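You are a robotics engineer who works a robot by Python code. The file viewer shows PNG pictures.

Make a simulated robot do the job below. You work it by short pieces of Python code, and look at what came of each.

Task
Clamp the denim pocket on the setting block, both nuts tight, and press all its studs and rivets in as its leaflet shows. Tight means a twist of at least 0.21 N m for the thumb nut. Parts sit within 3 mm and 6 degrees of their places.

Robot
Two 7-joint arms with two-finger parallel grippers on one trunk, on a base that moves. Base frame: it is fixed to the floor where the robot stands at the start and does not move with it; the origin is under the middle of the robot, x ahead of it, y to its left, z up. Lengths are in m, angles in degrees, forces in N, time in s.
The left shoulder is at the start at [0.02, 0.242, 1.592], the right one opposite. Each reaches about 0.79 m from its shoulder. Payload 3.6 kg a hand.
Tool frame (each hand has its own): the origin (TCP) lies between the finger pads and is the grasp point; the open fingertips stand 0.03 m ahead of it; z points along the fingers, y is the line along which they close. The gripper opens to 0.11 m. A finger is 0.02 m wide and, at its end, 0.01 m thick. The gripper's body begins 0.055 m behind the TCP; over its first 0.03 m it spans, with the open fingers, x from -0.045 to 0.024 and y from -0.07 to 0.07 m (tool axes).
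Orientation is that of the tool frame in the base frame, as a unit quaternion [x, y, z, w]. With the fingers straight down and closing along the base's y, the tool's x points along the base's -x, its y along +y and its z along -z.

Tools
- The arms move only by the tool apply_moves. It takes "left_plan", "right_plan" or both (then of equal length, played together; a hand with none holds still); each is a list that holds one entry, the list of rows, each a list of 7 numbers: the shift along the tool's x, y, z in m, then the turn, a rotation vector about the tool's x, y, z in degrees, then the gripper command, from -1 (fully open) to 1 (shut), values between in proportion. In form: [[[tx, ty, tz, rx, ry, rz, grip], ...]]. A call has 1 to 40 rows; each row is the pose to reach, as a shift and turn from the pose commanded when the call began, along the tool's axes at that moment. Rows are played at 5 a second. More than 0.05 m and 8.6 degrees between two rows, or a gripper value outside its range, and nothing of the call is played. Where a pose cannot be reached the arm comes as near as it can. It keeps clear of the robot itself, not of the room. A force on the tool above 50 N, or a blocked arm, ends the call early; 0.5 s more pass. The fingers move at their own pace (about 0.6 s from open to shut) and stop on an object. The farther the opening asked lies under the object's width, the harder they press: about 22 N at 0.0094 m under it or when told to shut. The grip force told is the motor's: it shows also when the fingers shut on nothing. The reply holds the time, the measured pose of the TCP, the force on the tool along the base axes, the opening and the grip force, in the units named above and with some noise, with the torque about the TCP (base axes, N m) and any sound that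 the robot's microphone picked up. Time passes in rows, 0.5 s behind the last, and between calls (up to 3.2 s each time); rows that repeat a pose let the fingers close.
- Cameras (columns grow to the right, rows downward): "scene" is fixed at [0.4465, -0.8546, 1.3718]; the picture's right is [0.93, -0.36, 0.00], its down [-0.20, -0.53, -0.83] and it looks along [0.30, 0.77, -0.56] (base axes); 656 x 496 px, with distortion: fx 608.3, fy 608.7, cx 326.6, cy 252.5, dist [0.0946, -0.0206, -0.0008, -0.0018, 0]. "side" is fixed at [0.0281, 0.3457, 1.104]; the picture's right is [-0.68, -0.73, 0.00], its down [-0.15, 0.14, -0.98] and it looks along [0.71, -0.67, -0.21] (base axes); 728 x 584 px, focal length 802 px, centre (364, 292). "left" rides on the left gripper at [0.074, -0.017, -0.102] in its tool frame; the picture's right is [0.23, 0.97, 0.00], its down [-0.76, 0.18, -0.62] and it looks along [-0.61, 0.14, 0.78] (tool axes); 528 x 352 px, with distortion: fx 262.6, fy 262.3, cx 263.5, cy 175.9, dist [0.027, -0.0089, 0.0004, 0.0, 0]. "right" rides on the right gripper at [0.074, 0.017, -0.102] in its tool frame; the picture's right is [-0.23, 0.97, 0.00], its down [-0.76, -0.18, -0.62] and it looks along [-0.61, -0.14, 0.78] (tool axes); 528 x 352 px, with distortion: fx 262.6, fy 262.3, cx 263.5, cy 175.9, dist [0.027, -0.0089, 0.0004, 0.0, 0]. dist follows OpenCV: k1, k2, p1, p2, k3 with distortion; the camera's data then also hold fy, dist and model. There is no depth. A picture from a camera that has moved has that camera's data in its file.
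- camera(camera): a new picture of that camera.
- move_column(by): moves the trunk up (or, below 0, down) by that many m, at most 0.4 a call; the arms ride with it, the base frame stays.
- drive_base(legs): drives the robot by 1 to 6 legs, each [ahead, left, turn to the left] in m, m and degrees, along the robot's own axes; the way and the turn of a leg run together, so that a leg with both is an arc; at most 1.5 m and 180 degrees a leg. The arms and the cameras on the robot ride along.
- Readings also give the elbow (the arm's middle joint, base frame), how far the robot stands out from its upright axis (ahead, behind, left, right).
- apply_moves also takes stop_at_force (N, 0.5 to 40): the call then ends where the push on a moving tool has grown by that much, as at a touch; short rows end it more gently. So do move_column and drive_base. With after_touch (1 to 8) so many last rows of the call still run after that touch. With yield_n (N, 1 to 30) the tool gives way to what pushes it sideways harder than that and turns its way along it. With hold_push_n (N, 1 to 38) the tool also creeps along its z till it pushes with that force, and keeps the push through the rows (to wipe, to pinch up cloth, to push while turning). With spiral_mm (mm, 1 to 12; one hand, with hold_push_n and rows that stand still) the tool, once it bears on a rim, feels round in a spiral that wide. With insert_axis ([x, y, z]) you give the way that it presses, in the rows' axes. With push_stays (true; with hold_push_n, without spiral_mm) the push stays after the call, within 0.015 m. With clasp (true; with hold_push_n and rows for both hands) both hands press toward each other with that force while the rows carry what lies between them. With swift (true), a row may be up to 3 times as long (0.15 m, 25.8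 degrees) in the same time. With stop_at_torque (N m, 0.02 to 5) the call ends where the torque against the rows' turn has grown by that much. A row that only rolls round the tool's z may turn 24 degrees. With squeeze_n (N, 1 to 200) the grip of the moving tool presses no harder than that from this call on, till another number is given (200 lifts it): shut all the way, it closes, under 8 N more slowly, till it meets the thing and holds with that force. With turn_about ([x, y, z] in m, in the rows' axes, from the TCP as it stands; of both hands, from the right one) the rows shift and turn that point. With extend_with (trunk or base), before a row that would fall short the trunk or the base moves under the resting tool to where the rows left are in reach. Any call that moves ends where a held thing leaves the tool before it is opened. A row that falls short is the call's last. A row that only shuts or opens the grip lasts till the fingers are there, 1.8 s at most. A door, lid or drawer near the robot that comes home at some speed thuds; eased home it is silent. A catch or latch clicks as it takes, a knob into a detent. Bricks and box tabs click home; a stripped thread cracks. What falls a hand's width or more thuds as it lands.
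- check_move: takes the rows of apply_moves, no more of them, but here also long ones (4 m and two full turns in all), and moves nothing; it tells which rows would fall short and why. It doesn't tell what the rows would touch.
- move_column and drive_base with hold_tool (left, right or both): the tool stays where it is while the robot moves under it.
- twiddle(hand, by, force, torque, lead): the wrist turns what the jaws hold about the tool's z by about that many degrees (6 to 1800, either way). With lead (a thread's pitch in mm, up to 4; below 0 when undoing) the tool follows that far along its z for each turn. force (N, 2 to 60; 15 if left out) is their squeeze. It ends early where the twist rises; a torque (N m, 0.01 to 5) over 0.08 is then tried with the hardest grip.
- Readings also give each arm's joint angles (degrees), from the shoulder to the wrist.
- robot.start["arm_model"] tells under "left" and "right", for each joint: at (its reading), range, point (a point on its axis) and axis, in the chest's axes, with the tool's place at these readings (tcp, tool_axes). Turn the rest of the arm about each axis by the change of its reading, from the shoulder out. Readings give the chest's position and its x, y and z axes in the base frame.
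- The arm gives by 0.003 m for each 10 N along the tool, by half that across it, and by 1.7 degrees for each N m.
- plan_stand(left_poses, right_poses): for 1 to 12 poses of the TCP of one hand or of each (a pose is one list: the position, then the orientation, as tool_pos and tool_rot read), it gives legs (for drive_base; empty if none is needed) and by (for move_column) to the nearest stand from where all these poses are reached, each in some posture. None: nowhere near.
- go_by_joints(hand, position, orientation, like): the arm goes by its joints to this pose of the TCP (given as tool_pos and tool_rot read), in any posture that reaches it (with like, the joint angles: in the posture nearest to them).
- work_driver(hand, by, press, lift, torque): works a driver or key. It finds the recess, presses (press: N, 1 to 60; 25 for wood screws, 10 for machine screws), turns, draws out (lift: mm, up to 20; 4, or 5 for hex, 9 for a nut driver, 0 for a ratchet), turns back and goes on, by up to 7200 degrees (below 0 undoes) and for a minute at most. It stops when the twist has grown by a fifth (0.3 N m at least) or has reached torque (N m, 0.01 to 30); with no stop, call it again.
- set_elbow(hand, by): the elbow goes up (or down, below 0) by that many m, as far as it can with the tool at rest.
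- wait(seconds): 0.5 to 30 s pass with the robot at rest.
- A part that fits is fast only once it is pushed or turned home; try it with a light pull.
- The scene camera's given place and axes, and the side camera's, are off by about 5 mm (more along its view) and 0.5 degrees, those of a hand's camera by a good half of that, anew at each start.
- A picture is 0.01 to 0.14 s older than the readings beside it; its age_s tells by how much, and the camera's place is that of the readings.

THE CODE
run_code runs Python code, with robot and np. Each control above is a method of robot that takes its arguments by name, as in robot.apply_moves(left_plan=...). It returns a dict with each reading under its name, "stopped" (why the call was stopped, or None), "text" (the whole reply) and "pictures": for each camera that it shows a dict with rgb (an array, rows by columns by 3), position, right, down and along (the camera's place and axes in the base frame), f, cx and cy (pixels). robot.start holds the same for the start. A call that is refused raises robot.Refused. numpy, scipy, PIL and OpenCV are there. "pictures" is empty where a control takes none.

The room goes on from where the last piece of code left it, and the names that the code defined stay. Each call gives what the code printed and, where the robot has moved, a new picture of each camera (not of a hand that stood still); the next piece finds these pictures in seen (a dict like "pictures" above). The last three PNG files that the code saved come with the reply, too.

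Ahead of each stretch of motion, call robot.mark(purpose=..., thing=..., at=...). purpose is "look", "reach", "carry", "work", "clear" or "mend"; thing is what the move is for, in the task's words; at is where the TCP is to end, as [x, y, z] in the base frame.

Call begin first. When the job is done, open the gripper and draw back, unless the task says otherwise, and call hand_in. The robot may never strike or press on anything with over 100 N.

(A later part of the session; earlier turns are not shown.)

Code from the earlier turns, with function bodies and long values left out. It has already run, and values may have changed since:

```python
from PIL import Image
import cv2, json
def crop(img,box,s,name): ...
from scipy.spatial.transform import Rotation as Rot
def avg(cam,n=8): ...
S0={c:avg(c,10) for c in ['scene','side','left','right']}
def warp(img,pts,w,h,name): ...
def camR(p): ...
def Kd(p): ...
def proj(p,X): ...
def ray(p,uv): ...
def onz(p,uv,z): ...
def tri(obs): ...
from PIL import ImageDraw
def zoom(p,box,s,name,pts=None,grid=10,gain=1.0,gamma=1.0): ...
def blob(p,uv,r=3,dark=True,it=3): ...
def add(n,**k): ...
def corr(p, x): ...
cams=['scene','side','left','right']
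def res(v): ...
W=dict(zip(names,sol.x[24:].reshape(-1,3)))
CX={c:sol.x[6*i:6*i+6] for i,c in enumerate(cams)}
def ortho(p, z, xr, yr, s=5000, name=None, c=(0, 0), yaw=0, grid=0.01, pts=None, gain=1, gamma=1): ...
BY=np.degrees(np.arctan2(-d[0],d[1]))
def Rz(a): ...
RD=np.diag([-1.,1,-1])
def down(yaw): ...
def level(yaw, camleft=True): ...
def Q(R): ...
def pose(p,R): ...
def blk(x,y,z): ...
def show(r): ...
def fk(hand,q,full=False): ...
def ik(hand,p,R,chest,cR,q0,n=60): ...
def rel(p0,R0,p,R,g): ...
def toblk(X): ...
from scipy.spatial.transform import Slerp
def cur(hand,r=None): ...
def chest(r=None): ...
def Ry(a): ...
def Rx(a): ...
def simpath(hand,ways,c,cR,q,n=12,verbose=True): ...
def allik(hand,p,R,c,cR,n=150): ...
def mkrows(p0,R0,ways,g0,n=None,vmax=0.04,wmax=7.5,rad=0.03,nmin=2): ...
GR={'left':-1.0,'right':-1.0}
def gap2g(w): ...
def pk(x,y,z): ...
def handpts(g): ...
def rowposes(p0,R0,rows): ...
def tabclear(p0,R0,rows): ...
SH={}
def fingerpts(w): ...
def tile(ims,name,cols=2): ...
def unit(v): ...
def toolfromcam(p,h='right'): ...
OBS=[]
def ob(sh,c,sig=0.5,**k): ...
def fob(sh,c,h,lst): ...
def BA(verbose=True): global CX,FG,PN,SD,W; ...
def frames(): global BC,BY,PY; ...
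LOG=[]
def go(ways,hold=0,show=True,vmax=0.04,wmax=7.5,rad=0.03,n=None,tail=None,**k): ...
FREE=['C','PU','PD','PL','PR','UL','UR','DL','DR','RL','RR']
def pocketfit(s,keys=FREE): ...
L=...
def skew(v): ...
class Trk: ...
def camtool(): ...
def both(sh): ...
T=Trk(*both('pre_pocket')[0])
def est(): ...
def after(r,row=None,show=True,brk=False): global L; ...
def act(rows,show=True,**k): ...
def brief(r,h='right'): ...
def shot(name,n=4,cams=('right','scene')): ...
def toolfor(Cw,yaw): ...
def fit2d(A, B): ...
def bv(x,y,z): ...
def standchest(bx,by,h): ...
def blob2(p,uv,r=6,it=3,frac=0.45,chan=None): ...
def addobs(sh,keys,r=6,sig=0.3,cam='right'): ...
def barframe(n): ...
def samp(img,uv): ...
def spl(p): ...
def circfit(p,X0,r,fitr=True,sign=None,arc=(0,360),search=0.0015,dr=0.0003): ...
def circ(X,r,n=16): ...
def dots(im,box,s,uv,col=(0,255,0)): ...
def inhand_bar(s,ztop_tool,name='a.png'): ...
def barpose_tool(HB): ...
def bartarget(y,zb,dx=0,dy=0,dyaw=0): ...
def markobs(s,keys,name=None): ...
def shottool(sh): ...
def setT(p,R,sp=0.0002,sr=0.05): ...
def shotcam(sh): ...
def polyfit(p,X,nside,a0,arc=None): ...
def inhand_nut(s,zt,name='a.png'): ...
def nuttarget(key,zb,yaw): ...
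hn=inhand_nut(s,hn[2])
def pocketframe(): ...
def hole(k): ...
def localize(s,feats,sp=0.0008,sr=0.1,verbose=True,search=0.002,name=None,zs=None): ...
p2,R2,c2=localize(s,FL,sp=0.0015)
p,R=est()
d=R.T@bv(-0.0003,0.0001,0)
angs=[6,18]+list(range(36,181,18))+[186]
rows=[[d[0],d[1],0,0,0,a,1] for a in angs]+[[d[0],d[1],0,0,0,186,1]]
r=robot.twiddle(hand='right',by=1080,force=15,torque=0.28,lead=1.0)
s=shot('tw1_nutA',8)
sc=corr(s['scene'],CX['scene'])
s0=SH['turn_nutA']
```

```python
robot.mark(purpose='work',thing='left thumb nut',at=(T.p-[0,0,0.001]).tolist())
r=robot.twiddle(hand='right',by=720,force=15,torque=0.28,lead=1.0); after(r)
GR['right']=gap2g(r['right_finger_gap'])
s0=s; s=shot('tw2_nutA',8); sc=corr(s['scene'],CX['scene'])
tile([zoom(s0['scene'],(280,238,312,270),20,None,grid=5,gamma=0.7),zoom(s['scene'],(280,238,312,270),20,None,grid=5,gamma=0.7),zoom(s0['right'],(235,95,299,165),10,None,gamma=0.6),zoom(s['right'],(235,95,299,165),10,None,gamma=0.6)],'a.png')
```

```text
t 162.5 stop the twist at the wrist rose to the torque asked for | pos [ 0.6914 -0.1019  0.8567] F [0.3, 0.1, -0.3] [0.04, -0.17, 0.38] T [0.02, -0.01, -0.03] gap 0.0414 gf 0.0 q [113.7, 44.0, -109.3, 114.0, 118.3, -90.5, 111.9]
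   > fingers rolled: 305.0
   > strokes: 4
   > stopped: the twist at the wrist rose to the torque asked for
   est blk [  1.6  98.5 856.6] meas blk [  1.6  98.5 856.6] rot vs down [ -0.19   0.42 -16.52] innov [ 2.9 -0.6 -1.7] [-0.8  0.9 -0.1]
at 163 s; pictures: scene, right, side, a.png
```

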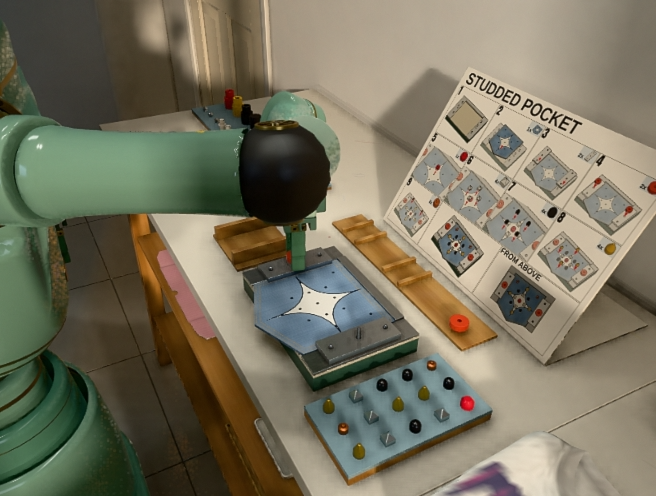

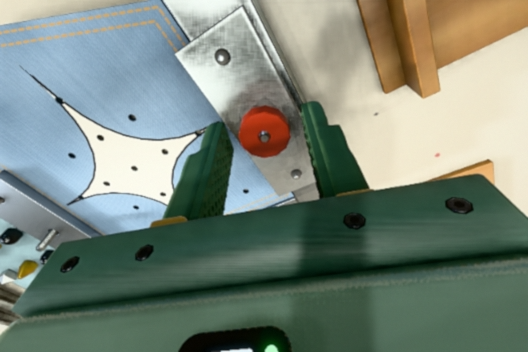

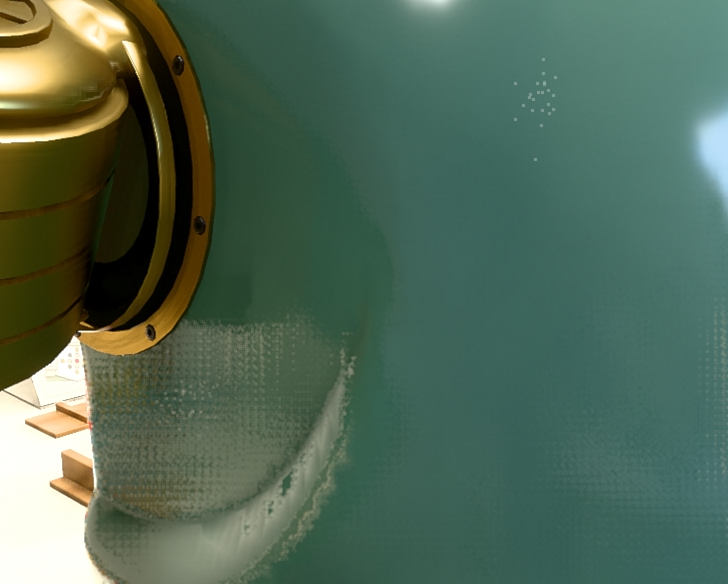

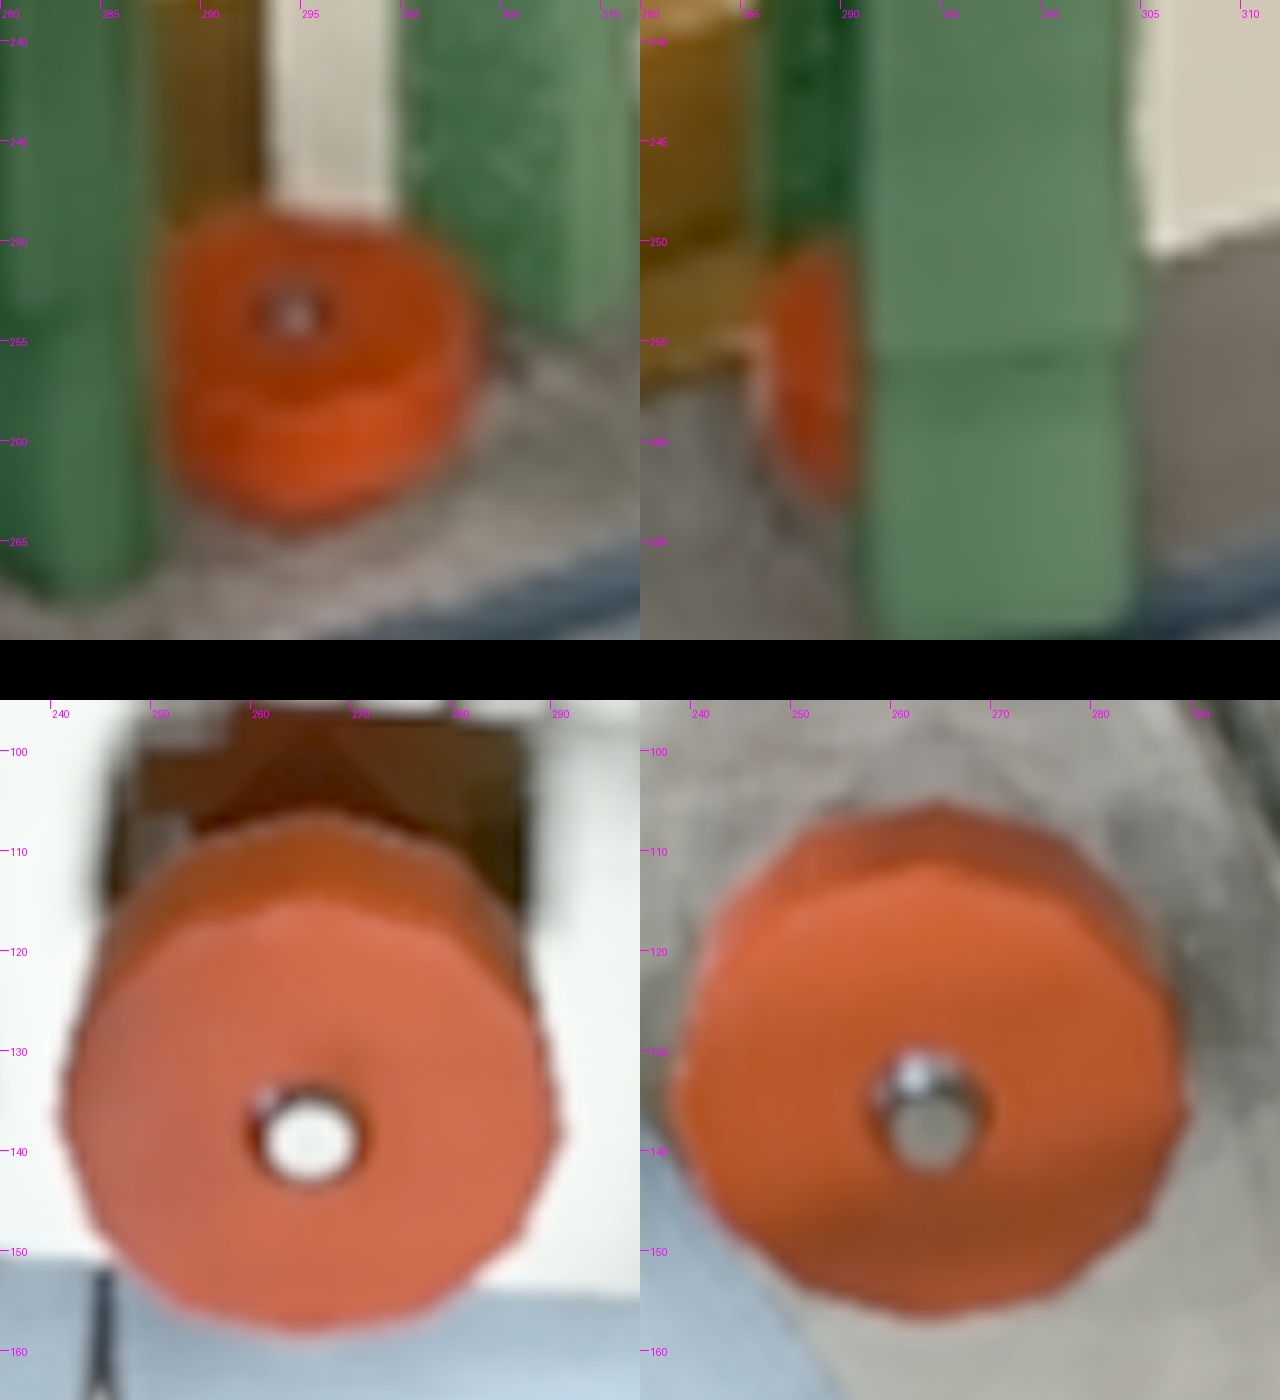

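```python
sc=corr(s['scene'],CX['scene'])
rel0={o[2]:o[3] for o in OBS if o[0]=='released'}
print({k:(np.array(blob(s['scene'],rel0['m'+k],2.5))-rel0['m'+k]).round(2).tolist() for k in FREE})
FM=lambda ks:[(W['m'+k] if k in FREE else hole(k),0.0021) for k in ks]
p2,R2,c2=localize(s,FM(['C','PD','PR','PU','DL','DR','UR','RL']),sp=0.001); setT(p2,R2,0.0005,0.1)
p,R=est(); g=gap2g(0.036); RN=down(BY+9); tN=W['nutB']+[0,0,0.0206+0.022]
robot.mark(purpose='reach',thing='right thumb nut',at=tN.tolist())
r=go([(p+[0,0,0.035],R,GR['right']),(tN+[0,0,0.035],RN,g),(tN,RN,gap2g(0.034))],vmax=0.035,rad=0.02)
s=shot('over_nutB',6); hr=corr(s['right'],CX['right'])
X,rr,q=circfit(hr,W['nutB'],0.0032,sign=1,search=0.0025); print((Rz(-BY)@(X-W['nutB'])*1000).round(2),rr,q,polyfit(hr,X,12,0.0135))
```

```text
{'C': [-0.02, 0.08], 'PU': [0.01, 0.01], 'PD': [0.06, 0.08], 'PL': [0.14, 0.05], 'PR': [-0.02, 0.08], 'UL': [0.01, 0.09], 'UR': [0.05, 0.06], 'DL': [0.01, 0.04], 'DR': [0.09, 0.06], 'RL': [-0.2, 0.01], 'RR': [0.1, 0.12]}
loc blk [7.7000e-01 9.8000e+01 8.5682e+02] shift [-0.79 -0.52  0.17] [ 0.   -0.01  0.  ] n 8 res [0.1 0.1 0.  0.1 0.1 0.1 0.  0. ]
t 165.3 stop None | pos [ 0.8711 -0.2953  0.8446] F [-0.1, 0.0, -0.3]  T [0.03, 0.01, 0.02] gap 0.0341 gf 0.1 q [101.5, 44.9, -96.1, 58.6, 122.9, -98.5, 35.0]
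   est blk [ 157.6 -114.5  844. ] meas blk [ 157.7 -114.6  844.3] rot vs down [ 0.16 -0.01  8.77] innov [-0. -1.  1.] [-0.8  0.1 -0.1]
[-0.69 -0.29  0.  ] 0.0032597647612386334 8.967759044221191 (np.float64(5.390622239755903), np.float64(9.0), np.float64(0.013399999999999995))
at 165 s; pictures: scene, right, side
```

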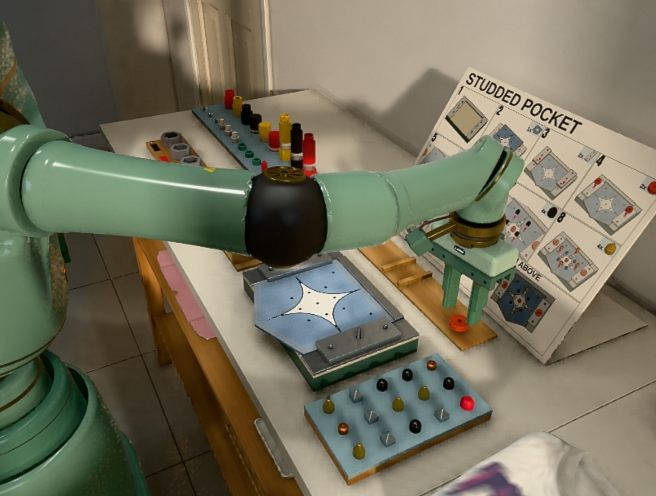

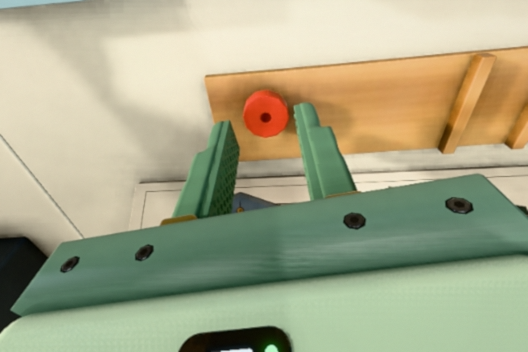

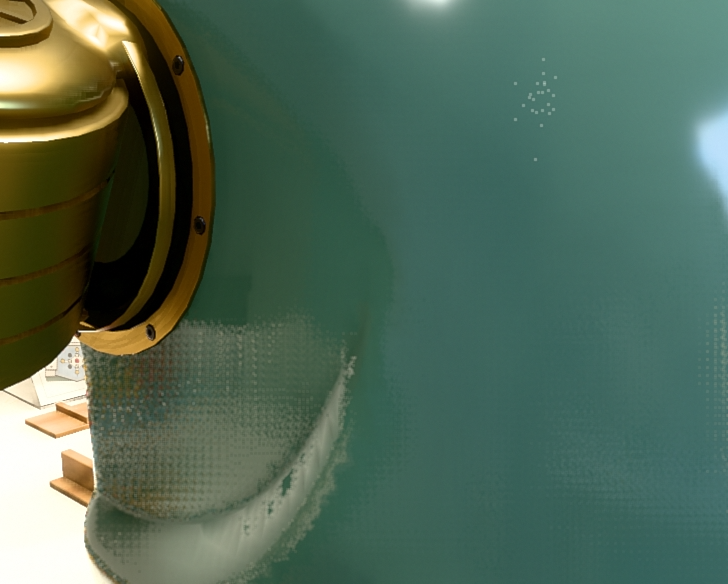

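```python
tg=X+[0,0,0.0206]; g=gap2g(0.033)
robot.mark(purpose='reach',thing='right thumb nut',at=tg.tolist())
r=go([(tg,RN,g)],vmax=0.01,tail=[1.0])
s=shot('grip_nutB',6); hn=inhand_nut(s,T.p[2]-W['nutB'][2])
def nuttarget(key,zb,yaw):
    R=down(yaw); return np.r_[W[key][:2],zb+0.014]-R@hn,R
if abs(r['right_finger_gap']-0.0265)<0.0015 and np.abs(hn[:2]).max()<0.002:
    ph,Rh=nuttarget('boltRt',0.839+0.005,BY+99)
    p,R=est(); sl=Slerp([0,1],Rot.from_matrix([R,Rh]))
    ways=[(p+[0,0,0.025],R,1),(p+[-0.03,0.0,0.068],sl(0.25).as_matrix(),1),(ph+[0,0,0.014],Rh,1),(ph,Rh,1)]
    robot.mark(purpose='carry',thing='right thumb nut',at=ph.tolist())
    r=go(ways,vmax=0.03,rad=0.02); print([l for l in r['text'].split('\n') if 'allow' in l])
    s=shot('hover_nutB',6); hn=inhand_nut(s,hn[2])
```

```text
t 167.2 stop None | pos [ 0.8694 -0.2958  0.821 ] F [-0.7, -1.4, 0.8]  T [-0.05, 0.03, 0.0] gap 0.0263 gf 22.4 q [98.9, 44.1, -95.9, 57.4, 120.9, -95.9, 33.2]
   est blk [ 157.4 -114.   821.9] meas blk [ 157.1 -114.   822.2] rot vs down [-0.06  0.02  9.07] innov [-1.1 -1.1 -0.6] [0.3 1.5 1.9]
nut in hand [-0.26  0.05 20.86] r 3.24 8.0 (np.float64(5.988701119708642), np.float64(9.0), np.float64(0.013399999999999995))
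t 170.9 stop None | pos [ 0.713  -0.2977  0.8779] F [0.1, -0.1, -0.6]  T [-0.02, 0.02, 0.02] gap 0.0263 gf 22.1 q [98.2, 73.0, -86.4, 109.1, 121.9, -107.4, -28.9]
   est blk [ 5.000e-01 -9.870e+01  8.787e+02] meas blk [  0.9 -98.9 878.6] rot vs down [ 2.000e-02 -5.000e-02  9.905e+01] innov [ 0.7 -0.5 -1. ] [ 0.7 -0.2  0.6]
["right joints allow a turn about the tool's z of: [200.0, -150.0]"]
nut in hand [-0.03  0.29 20.86] r 3.21 8.7 (np.float64(7.404344609965676), np.float64(8.0), np.float64(0.013499999999999995))
at 171 s; pictures: scene, right, side, a.png
```

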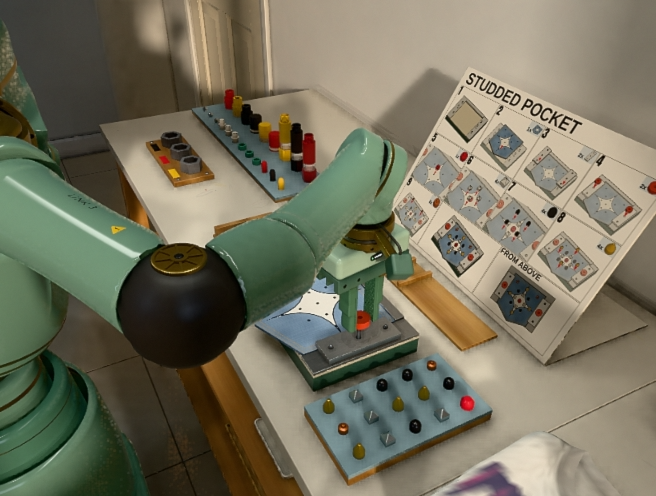

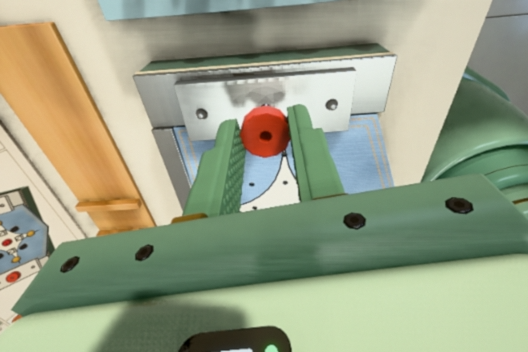

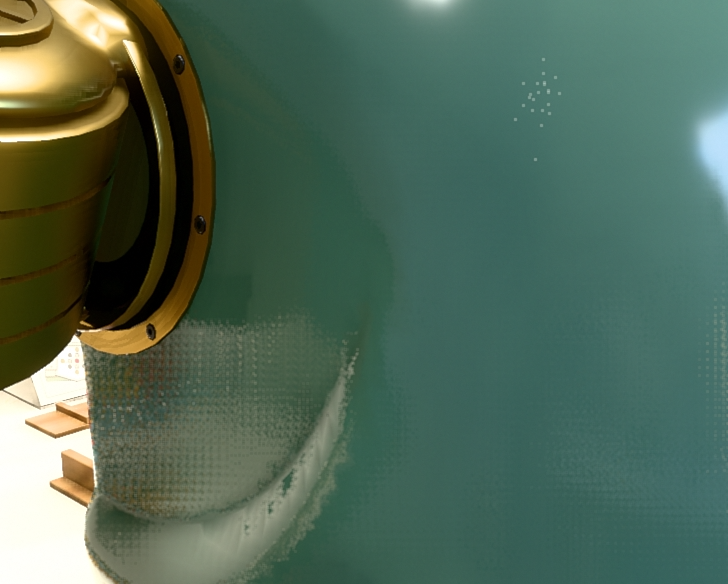

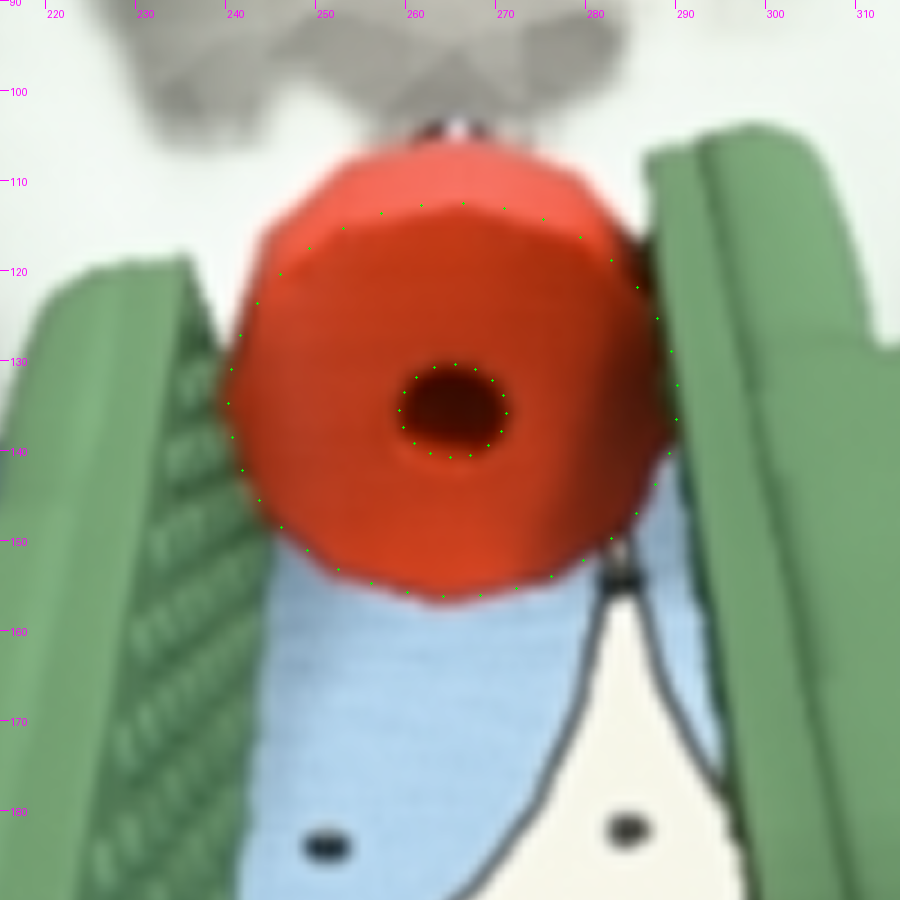

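```python
cS=shotcam('seat_B'); FR=FM(['PR','UR'])
for x in(-.042,.042):
    X,rr,q=circfit(cS,blk(x,-0.0978,0.8222),0.0037,fitr=False,sign=1); print((toblk(X)*1000).round(2),q); FR.append((X,0.0037))
p2,R2,c2=localize(s,FR,sp=0.001,name='a.png')
print('nut centre',(toblk(p2+R2@hn)*1000).round(2),'bolt',(toblk(W['boltRt'])*1000).round(2))
p3,R3,c3=localize(s,FR[:2],sp=0.001,zs=0.0004)
sc=corr(s['scene'],CX['scene'])
zoom(sc,(335,300,385,350),16,'b.png',pts=proj(sc,[p2+R2@hn,p2+R2@hn-[0,0,0.014],W['boltRt']]),gamma=0.8)
for l in LOG[-14:]:
    if 'ys' in l: print(l['clock'],(Rz(-BY)@l['ys'][0][:3]).round(1),(Rz(-BY)@l['ys'][1][:3]).round(1))
```

```text
[-42.01 -97.71 822.2 ] 16.35924849617944
[ 41.45 -97.43 822.2 ] 8.931700031572122
loc blk [ 1.900e-01 -9.799e+01  8.774e+02] shift [-0.3   0.72 -1.32] [ 0.1  -0.    0.03] n 4 res [0.2 0.1 0.2 0.4]
nut centre [-9.0000e-02 -9.7950e+01  8.5653e+02] bolt [ 1.000e-01 -9.818e+01  8.390e+02]
loc blk [ 1.5000e-01 -9.8690e+01  8.7866e+02] shift [-0.34  0.02 -0.06] [-0.  0.  0.] n 2 res [0.1 0.1]
51.1 [-0.1  0.4 -0.3] [-1.   1.1  0.2]
53.5 [ 1.1 -0.3  0.4] [0.7 0.7 1.2]
54.1 [ 0.2  0.1 -0.3] [0.  1.  0.6]
56.6 [ 0.1 -1.8  0.1] [ 0.6 -0.3  1.2]
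58.5 [-0.5 -0.7 -0.6] [-0.2  0.9  1.1]
62.0 [-1.8 -0.1 -0.6] [-0.2  1.3  1.3]
64.1 [ 1.9  0.2 12.4] [ 0.3 -0.3  1.8]
65.1 [ 1.1  0.1 -1.2] [-1.6  0.8  1. ]
68.1 [ -0.6  -1.1 -13.6] [-0.3  1.2  0.8]
131.2 [-0.3  1.1 -1. ] [-0.3  1.6  0.1]
162.5 [ 2.8 -0.9 -1.7] [-0.7  1.  -0.1]
165.3 [-0.1 -1.   1. ] [-0.8  0.2 -0.1]
167.2 [-1.2 -1.  -0.6] [0.4 1.5 1.9]
170.9 [ 0.6 -0.5 -1. ] [ 0.7 -0.3  0.6]
at 171 s; pictures: a.png, b.png
```

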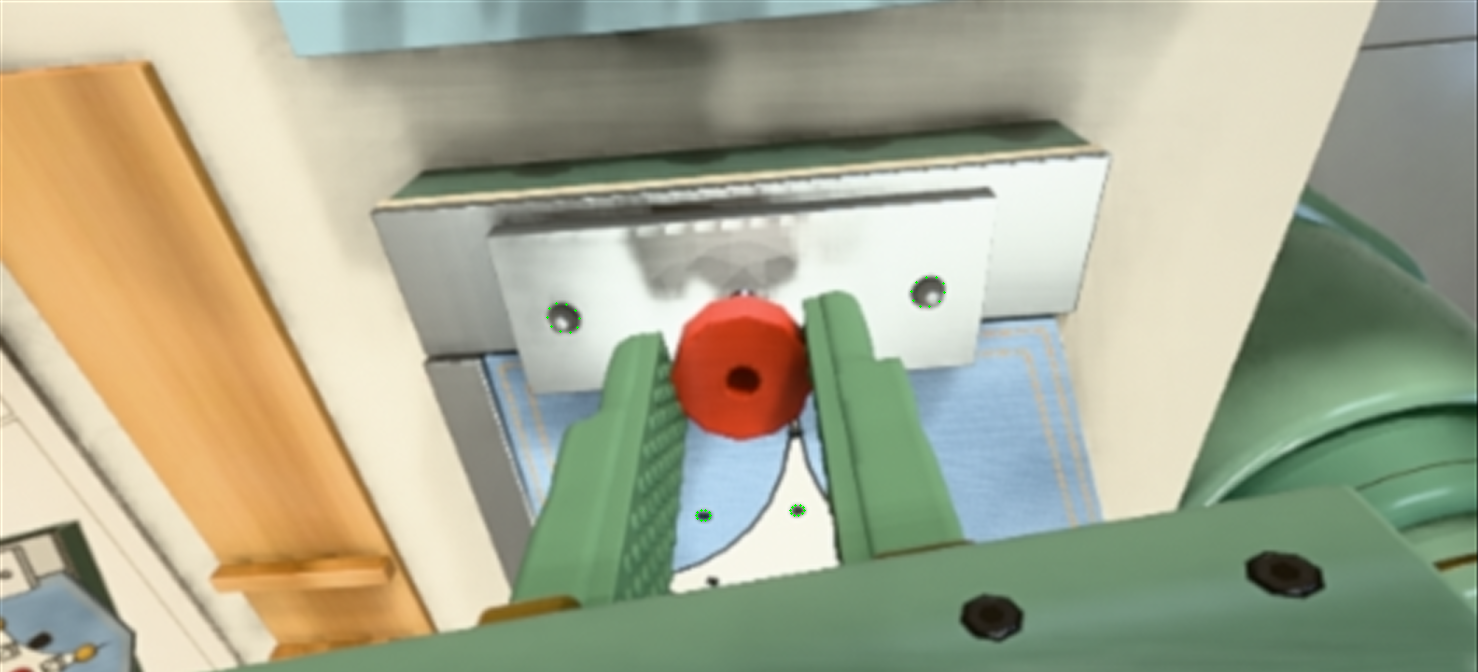

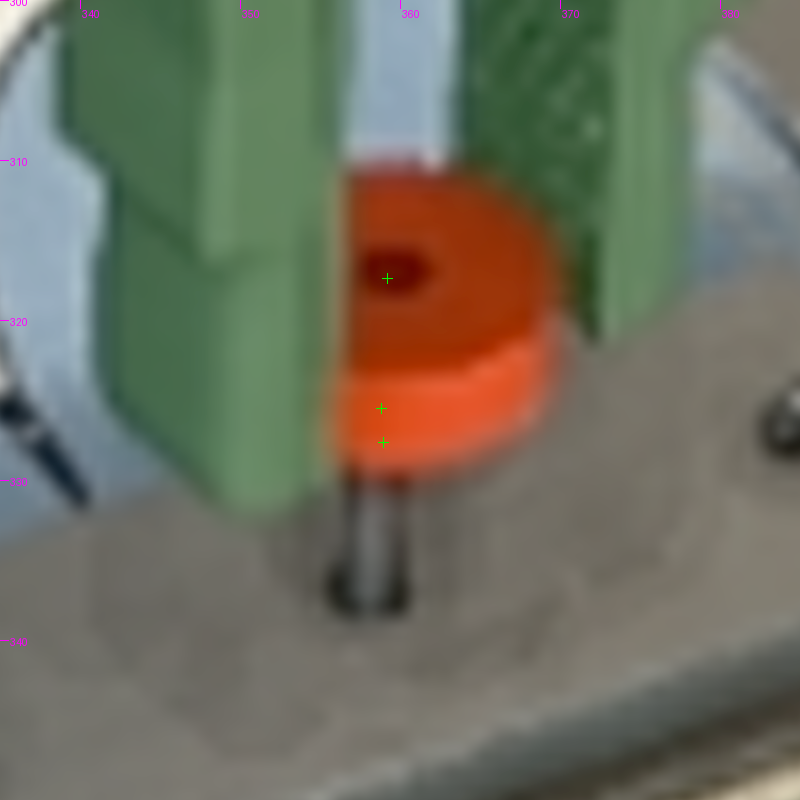

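```python
setT((p2+p3)/2,R2,0.0003); p,R=est(); _,Rh=nuttarget('boltRt',0.84,BY+99)
zs=np.r_[np.arange(0.8415,0.836,-0.0012),np.arange(0.835,0.8235,-0.002)]
rows=[rel(p,R,nuttarget('boltRt',z,BY+99)[0],Rh,1) for z in zs]
robot.mark(purpose='carry',thing='right thumb nut',at=nuttarget('boltRt',0.826,BY+99)[0].tolist())
r=act(rows,stop_at_force=3.5)
s=shot('touch_nutB',4); p2,R2,c2=localize(s,FR,sp=0.001); print('nut centre',(toblk(p2+R2@hn)*1000).round(2))
```

```text
t 173.8 stop stopped in row 11 (right hand): the force on the tool changed by as much as was asked; the commanded pose now lies on the row's line, as far along as the tool got | pos [ 0.7119 -0.2977  0.8615] F [-1.9, -0.4, -1.1]  T [-0.02, 0.03, -0.01] gap 0.0263 gf 22.3 q [98.9, 72.9, -90.0, 108.9, 119.3, -103.5, -30.6]
   > stopped in row 11 (right hand): the force on the tool changed by as much as was asked; the commanded pose now lies on the row's line, as far along as the tool got
   est blk [-4.000e-01 -9.830e+01  8.622e+02] meas blk [-4.000e-01 -9.830e+01  8.622e+02] rot vs down [ 1.300e-01 -3.000e-02  9.911e+01] innov [-0.6 -0.7  1.6] [-0.3  1.1  1.4]
loc blk [ 3.0000e-02 -9.8100e+01  8.6132e+02] shift [ 0.39  0.19 -0.91] [ 0.14 -0.01 -0.01] n 4 res [0.3 0.1 0.2 0.5]
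nut centre [-2.7000e-01 -9.8020e+01  8.4045e+02]
at 174 s; pictures: scene, right, side
```

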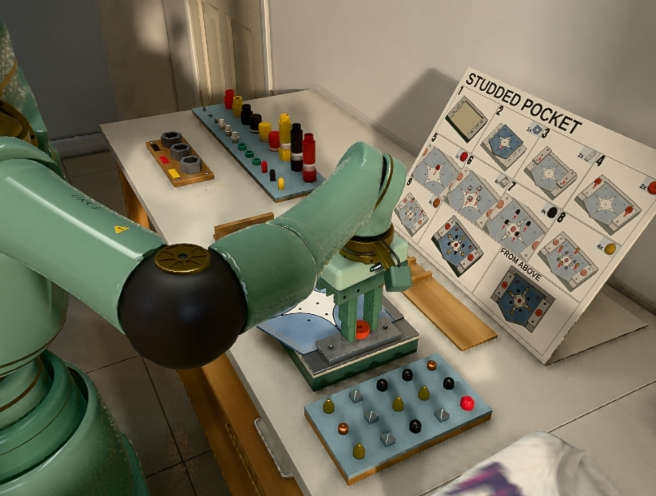

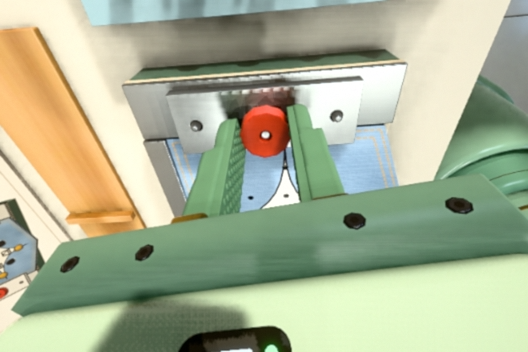

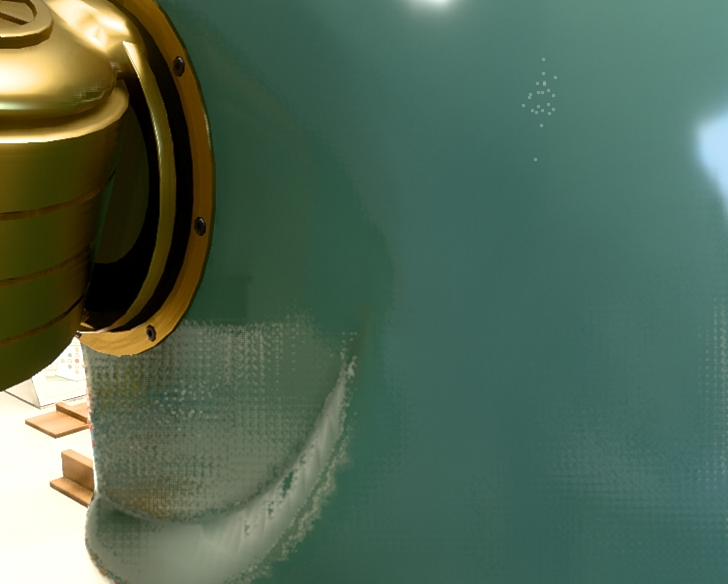

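```python
setT(p2,R2,0.0003); p,R=est()
angs=[6,18]+list(range(36,181,18))+[190,190]
rows=[[0,0,0,0,0,a,1] for a in angs]
robot.mark(purpose='work',thing='right thumb nut',at=(p-[0,0,0.004]).tolist())
r=act(rows,hold_push_n=5,stop_at_torque=0.15)
s0=shot('turn_nutB',4)
if not r['stopped']:
    r=robot.twiddle(hand='right',by=1800,force=15,torque=0.28,lead=1.0); after(r)
    GR['right']=gap2g(r['right_finger_gap'])
s=shot('tw_nutB',6)
tile([zoom(s0['right'],(235,95,299,165),10,None,gamma=0.6),zoom(s['right'],(235,95,299,165),10,None,gamma=0.6)],'a.png')
```

```text
t 176.6 stop None | pos [ 0.7119 -0.2963  0.8605] F [-0.4, 2.6, 2.5]  T [-0.05, 0.04, 0.03] gap 0.0263 gf 22.0 q [106.5, 72.6, -99.2, 109.0, 119.1, -100.1, 158.0]
   est blk [-3.000e-01 -9.780e+01  8.604e+02] meas blk [-4.000e-01 -9.740e+01  8.612e+02] rot vs down [-2.000e-02 -1.300e-01 -9.072e+01] innov [-0.2  0.2 -1.6] [-0.5  0.1  1.3]
t 239.1 stop None | pos [ 0.7131 -0.2968  0.8611] F [0.7, -0.6, 0.7] [0.34, -0.01, -0.12] T [0.01, -0.01, 0.02] gap 0.0414 gf 0.1 q [85.1, 71.4, -73.8, 108.3, 119.7, -111.0, 153.2]
   > fingers rolled: 1070.0
   > strokes: 7
   est blk [  1.2 -98.4 860.9] meas blk [  1.2 -98.4 860.9] rot vs down [ -1.19   0.17 -81.18] innov [ 1.4 -0.2  0.7] [ 0.5 -0.5 -0.4]
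at 239 s; pictures: scene, right, side, a.png
```

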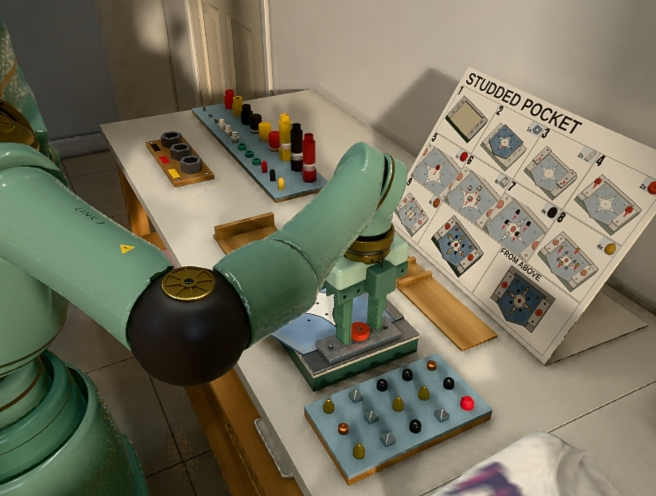

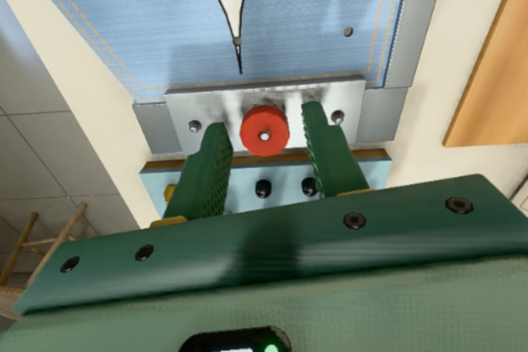

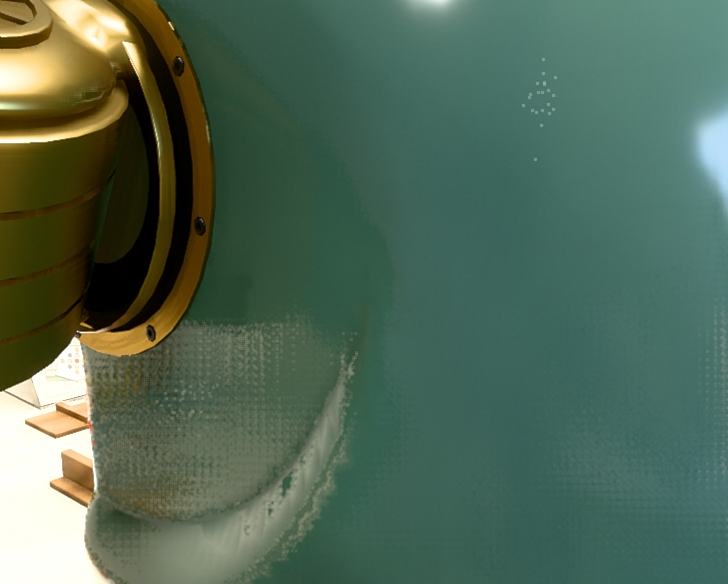

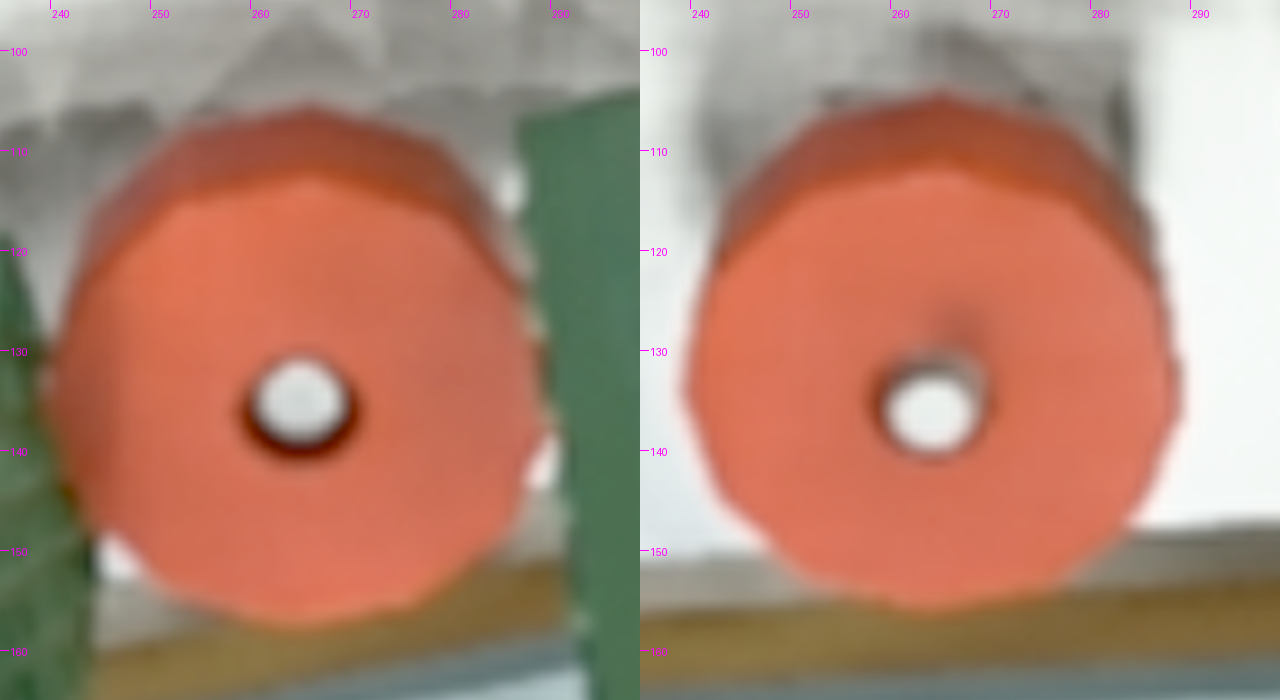

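```python
p2,R2,c2=localize(s,FM(['RR','KR'])+FR[2:],sp=0.001,sr=0.15); setT(p2,R2,0.0004,0.1)
yaw=np.degrees(Rot.from_matrix(T.R@RD.T).as_rotvec()[2])
tg=np.r_[W['boltRt'][:2],0.8580]
robot.mark(purpose='work',thing='right thumb nut',at=tg.tolist())
r=go([(tg,down(yaw),GR['right'])],n=2)
r=robot.twiddle(hand='right',by=720,force=15,torque=0.28,lead=1.0); after(r)
GR['right']=gap2g(r['right_finger_gap'])
s0=s; s=shot('tw2_nutB',6)
tile([zoom(s0['right'],(235,95,299,165),10,None,gamma=0.6),zoom(s['right'],(235,95,299,165),10,None,gamma=0.6)],'a.png')
```

```text
loc blk [ 4.8000e-01 -9.7830e+01  8.5956e+02] shift [-0.76  0.55 -1.33] [ 0.03  0.03 -0.04] n 4 res [0.2 0.2 0.1 0.5]
t 239.7 stop None | pos [ 0.7124 -0.2975  0.8574] F [0.0, 0.4, 0.6]  T [-0.03, -0.05, -0.01] gap 0.0414 gf 0.0 q [84.3, 72.1, -73.4, 108.9, 118.6, -109.3, 152.1]
   est blk [ 3.00e-01 -9.82e+01  8.58e+02] meas blk [ 4.00e-01 -9.81e+01  8.58e+02] rot vs down [-1.400e-01 -7.000e-02 -8.111e+01] innov [ 0.2 -0.5 -0.6] [0.4 0.9 0.8]
t 270.7 stop the twist at the wrist rose to the torque asked for | pos [ 0.7115 -0.2976  0.8573] F [-0.3, -0.2, -0.9] [-0.11, -0.09, -0.19] T [0.03, 0.01, 0.02] gap 0.0413 gf 0.0 q [70.7, 70.2, -56.9, 109.0, 118.9, -116.1, 0.7]
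   > fingers rolled: 197.0
   > strokes: 4
   > stopped: the twist at the wrist rose to the torque asked for
   est blk [-4.000e-01 -9.850e+01  8.577e+02] meas blk [-4.000e-01 -9.850e+01  8.577e+02] rot vs down [-3.000e-02  2.000e-02  7.324e+01] innov [-0.9 -0.6 -0.7] [0.4 0.4 0.7]
at 271 s; pictures: scene, right, side, a.png
```

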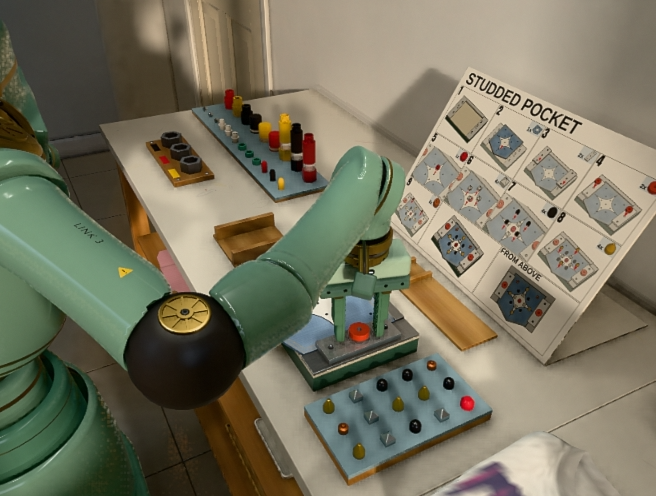

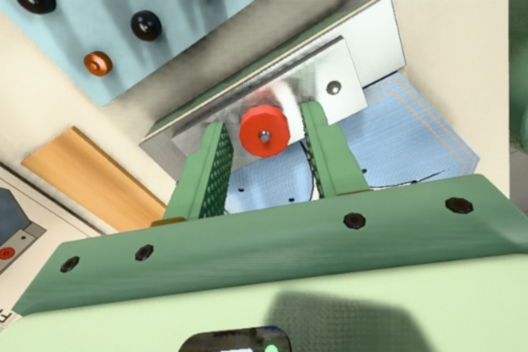

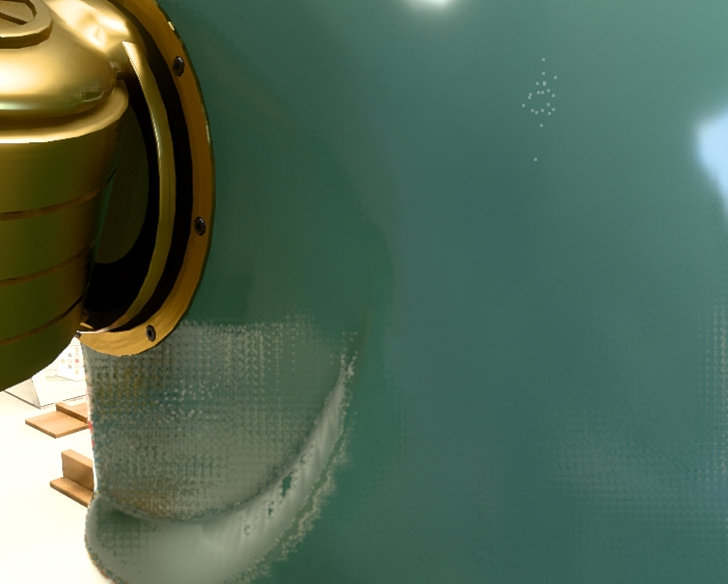

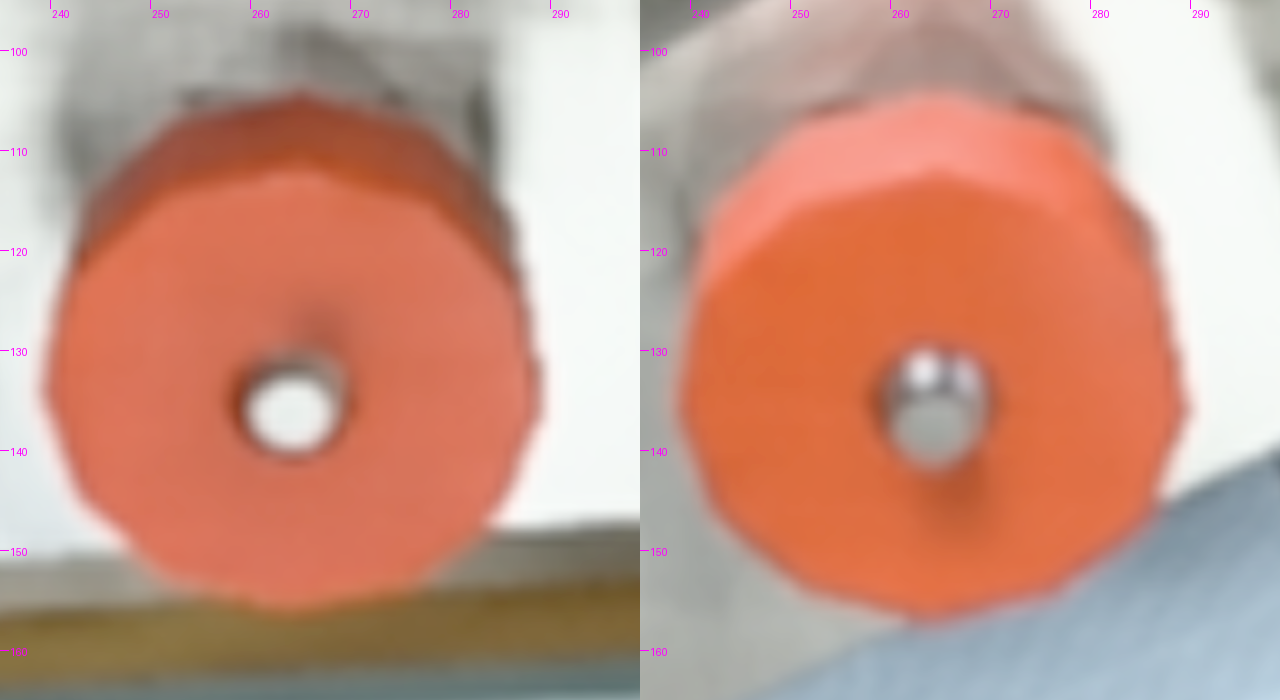

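```python
print(L['right_elbow'])
ob('hover_B','right',0.5,P1=(133.0,62.3),P2=(80.0,75.6),P3=(30.2,88.6),P4=(102.6,177.8),K3=(112.3,131.6),K4=(140.6,172.6))
BA(verbose=False); frames(); PC,PYAW,e,scl=pocketframe()
GI=dict(K1=(0,0),K2=(0,2),P1=(1,0),P2=(1,1),P3=(1,2),K3=(2,1),K4=(3,1),P4=(3,2))
for k in list(GI)+['tNLt','tNRt']: print(k,(toblk(W[k])*1000).round(1))
Gm=np.array([[1,*GI[k]] for k in GI],float); co=np.linalg.lstsq(Gm,np.array([toblk(W[k])[:2] for k in GI]),rcond=None)[0]; print(co*1000,(Gm@co-np.array([toblk(W[k])[:2] for k in GI]))*1000)
ZT=0.7965
def slot(i,j): return blk(*(np.array([1,i,j])@co),ZT)
C0={c:corr(S0[c],CX[c]) for c in cams}
def sideview(p,X,name=None,s=22000):
    # picture on the upright plane through X that faces the camera
    v=p['position']-X; v[2]=0; v/=np.linalg.norm(v); u=np.cross([0,0,1],v)
    a=np.arange(-.011,.011,1/s); b=np.arange(.022,-.004,-1/s); A_,B_=np.meshgrid(a,b)
    uv=proj(p,(X+A_[...,None]*u+B_[...,None]*[0,0,1]).reshape(-1,3)).reshape(*A_.shape,2).astype(np.float32)
    im=Image.fromarray(cv2.remap(p['rgb'],uv[...,0],uv[...,1],cv2.INTER_CUBIC)); d=ImageDraw.Draw(im)
    for z in range(0,22,2): d.line([(0,(.022-z/1000)*s),(14,(.022-z/1000)*s)],fill=(255,0,255)); d.text((16,(.022-z/1000)*s-5),str(z),fill=(255,0,255))
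    for x in range(-10,11,2): d.line([((x/1000+.011)*s,0),((x/1000+.011)*s,10)],fill=(255,0,255)); d.text(((x/1000+.011)*s-4,12),str(x),fill=(255,0,255))
    return im
tile([sideview(C0['side'],slot(*ij)) for ij in[(4,2),(1,1),(2,0),(0,0),(0,1),(1,2)]],'a.png',3)
```

```text
[0.4793, -0.4695, 1.0305]
[ 0.7007331  -0.19955514  0.83096212] 6.587503021932523 9.512836688675558
K1 [ -83.2 -168.   815.6]
K2 [ -83.3 -240.   815.7]
P1 [ -44.9 -168.6  811.3]
P2 [ -45.  -204.5  811.5]
P3 [ -44.8 -240.2  811.7]
K3 [  -7.3 -204.6  815.7]
K4 [  30.3 -204.6  815.6]
P4 [  30.9 -240.4  811.7]
tNLt [-107.1 -150.2  797.1]
tNRt [-107.3 -259.   797.5]
[[-8.30768505e+01 -1.68248473e+02]
 [ 3.78914411e+01 -1.67571505e-01]
 [ 5.58293443e-02 -3.58683563e+01]] [[ 0.16446922 -0.28954351]
 [ 0.28570434  0.01573863]
 [-0.31695674  0.17633764]
 [-0.1411904   0.1845    ]
 [-0.27141963  0.00080573]
 [ 0.10861286  0.0981279 ]
 [ 0.33755258 -0.05621615]
 [-0.16677223 -0.12975023]]
at 271 s; pictures: a.png
```

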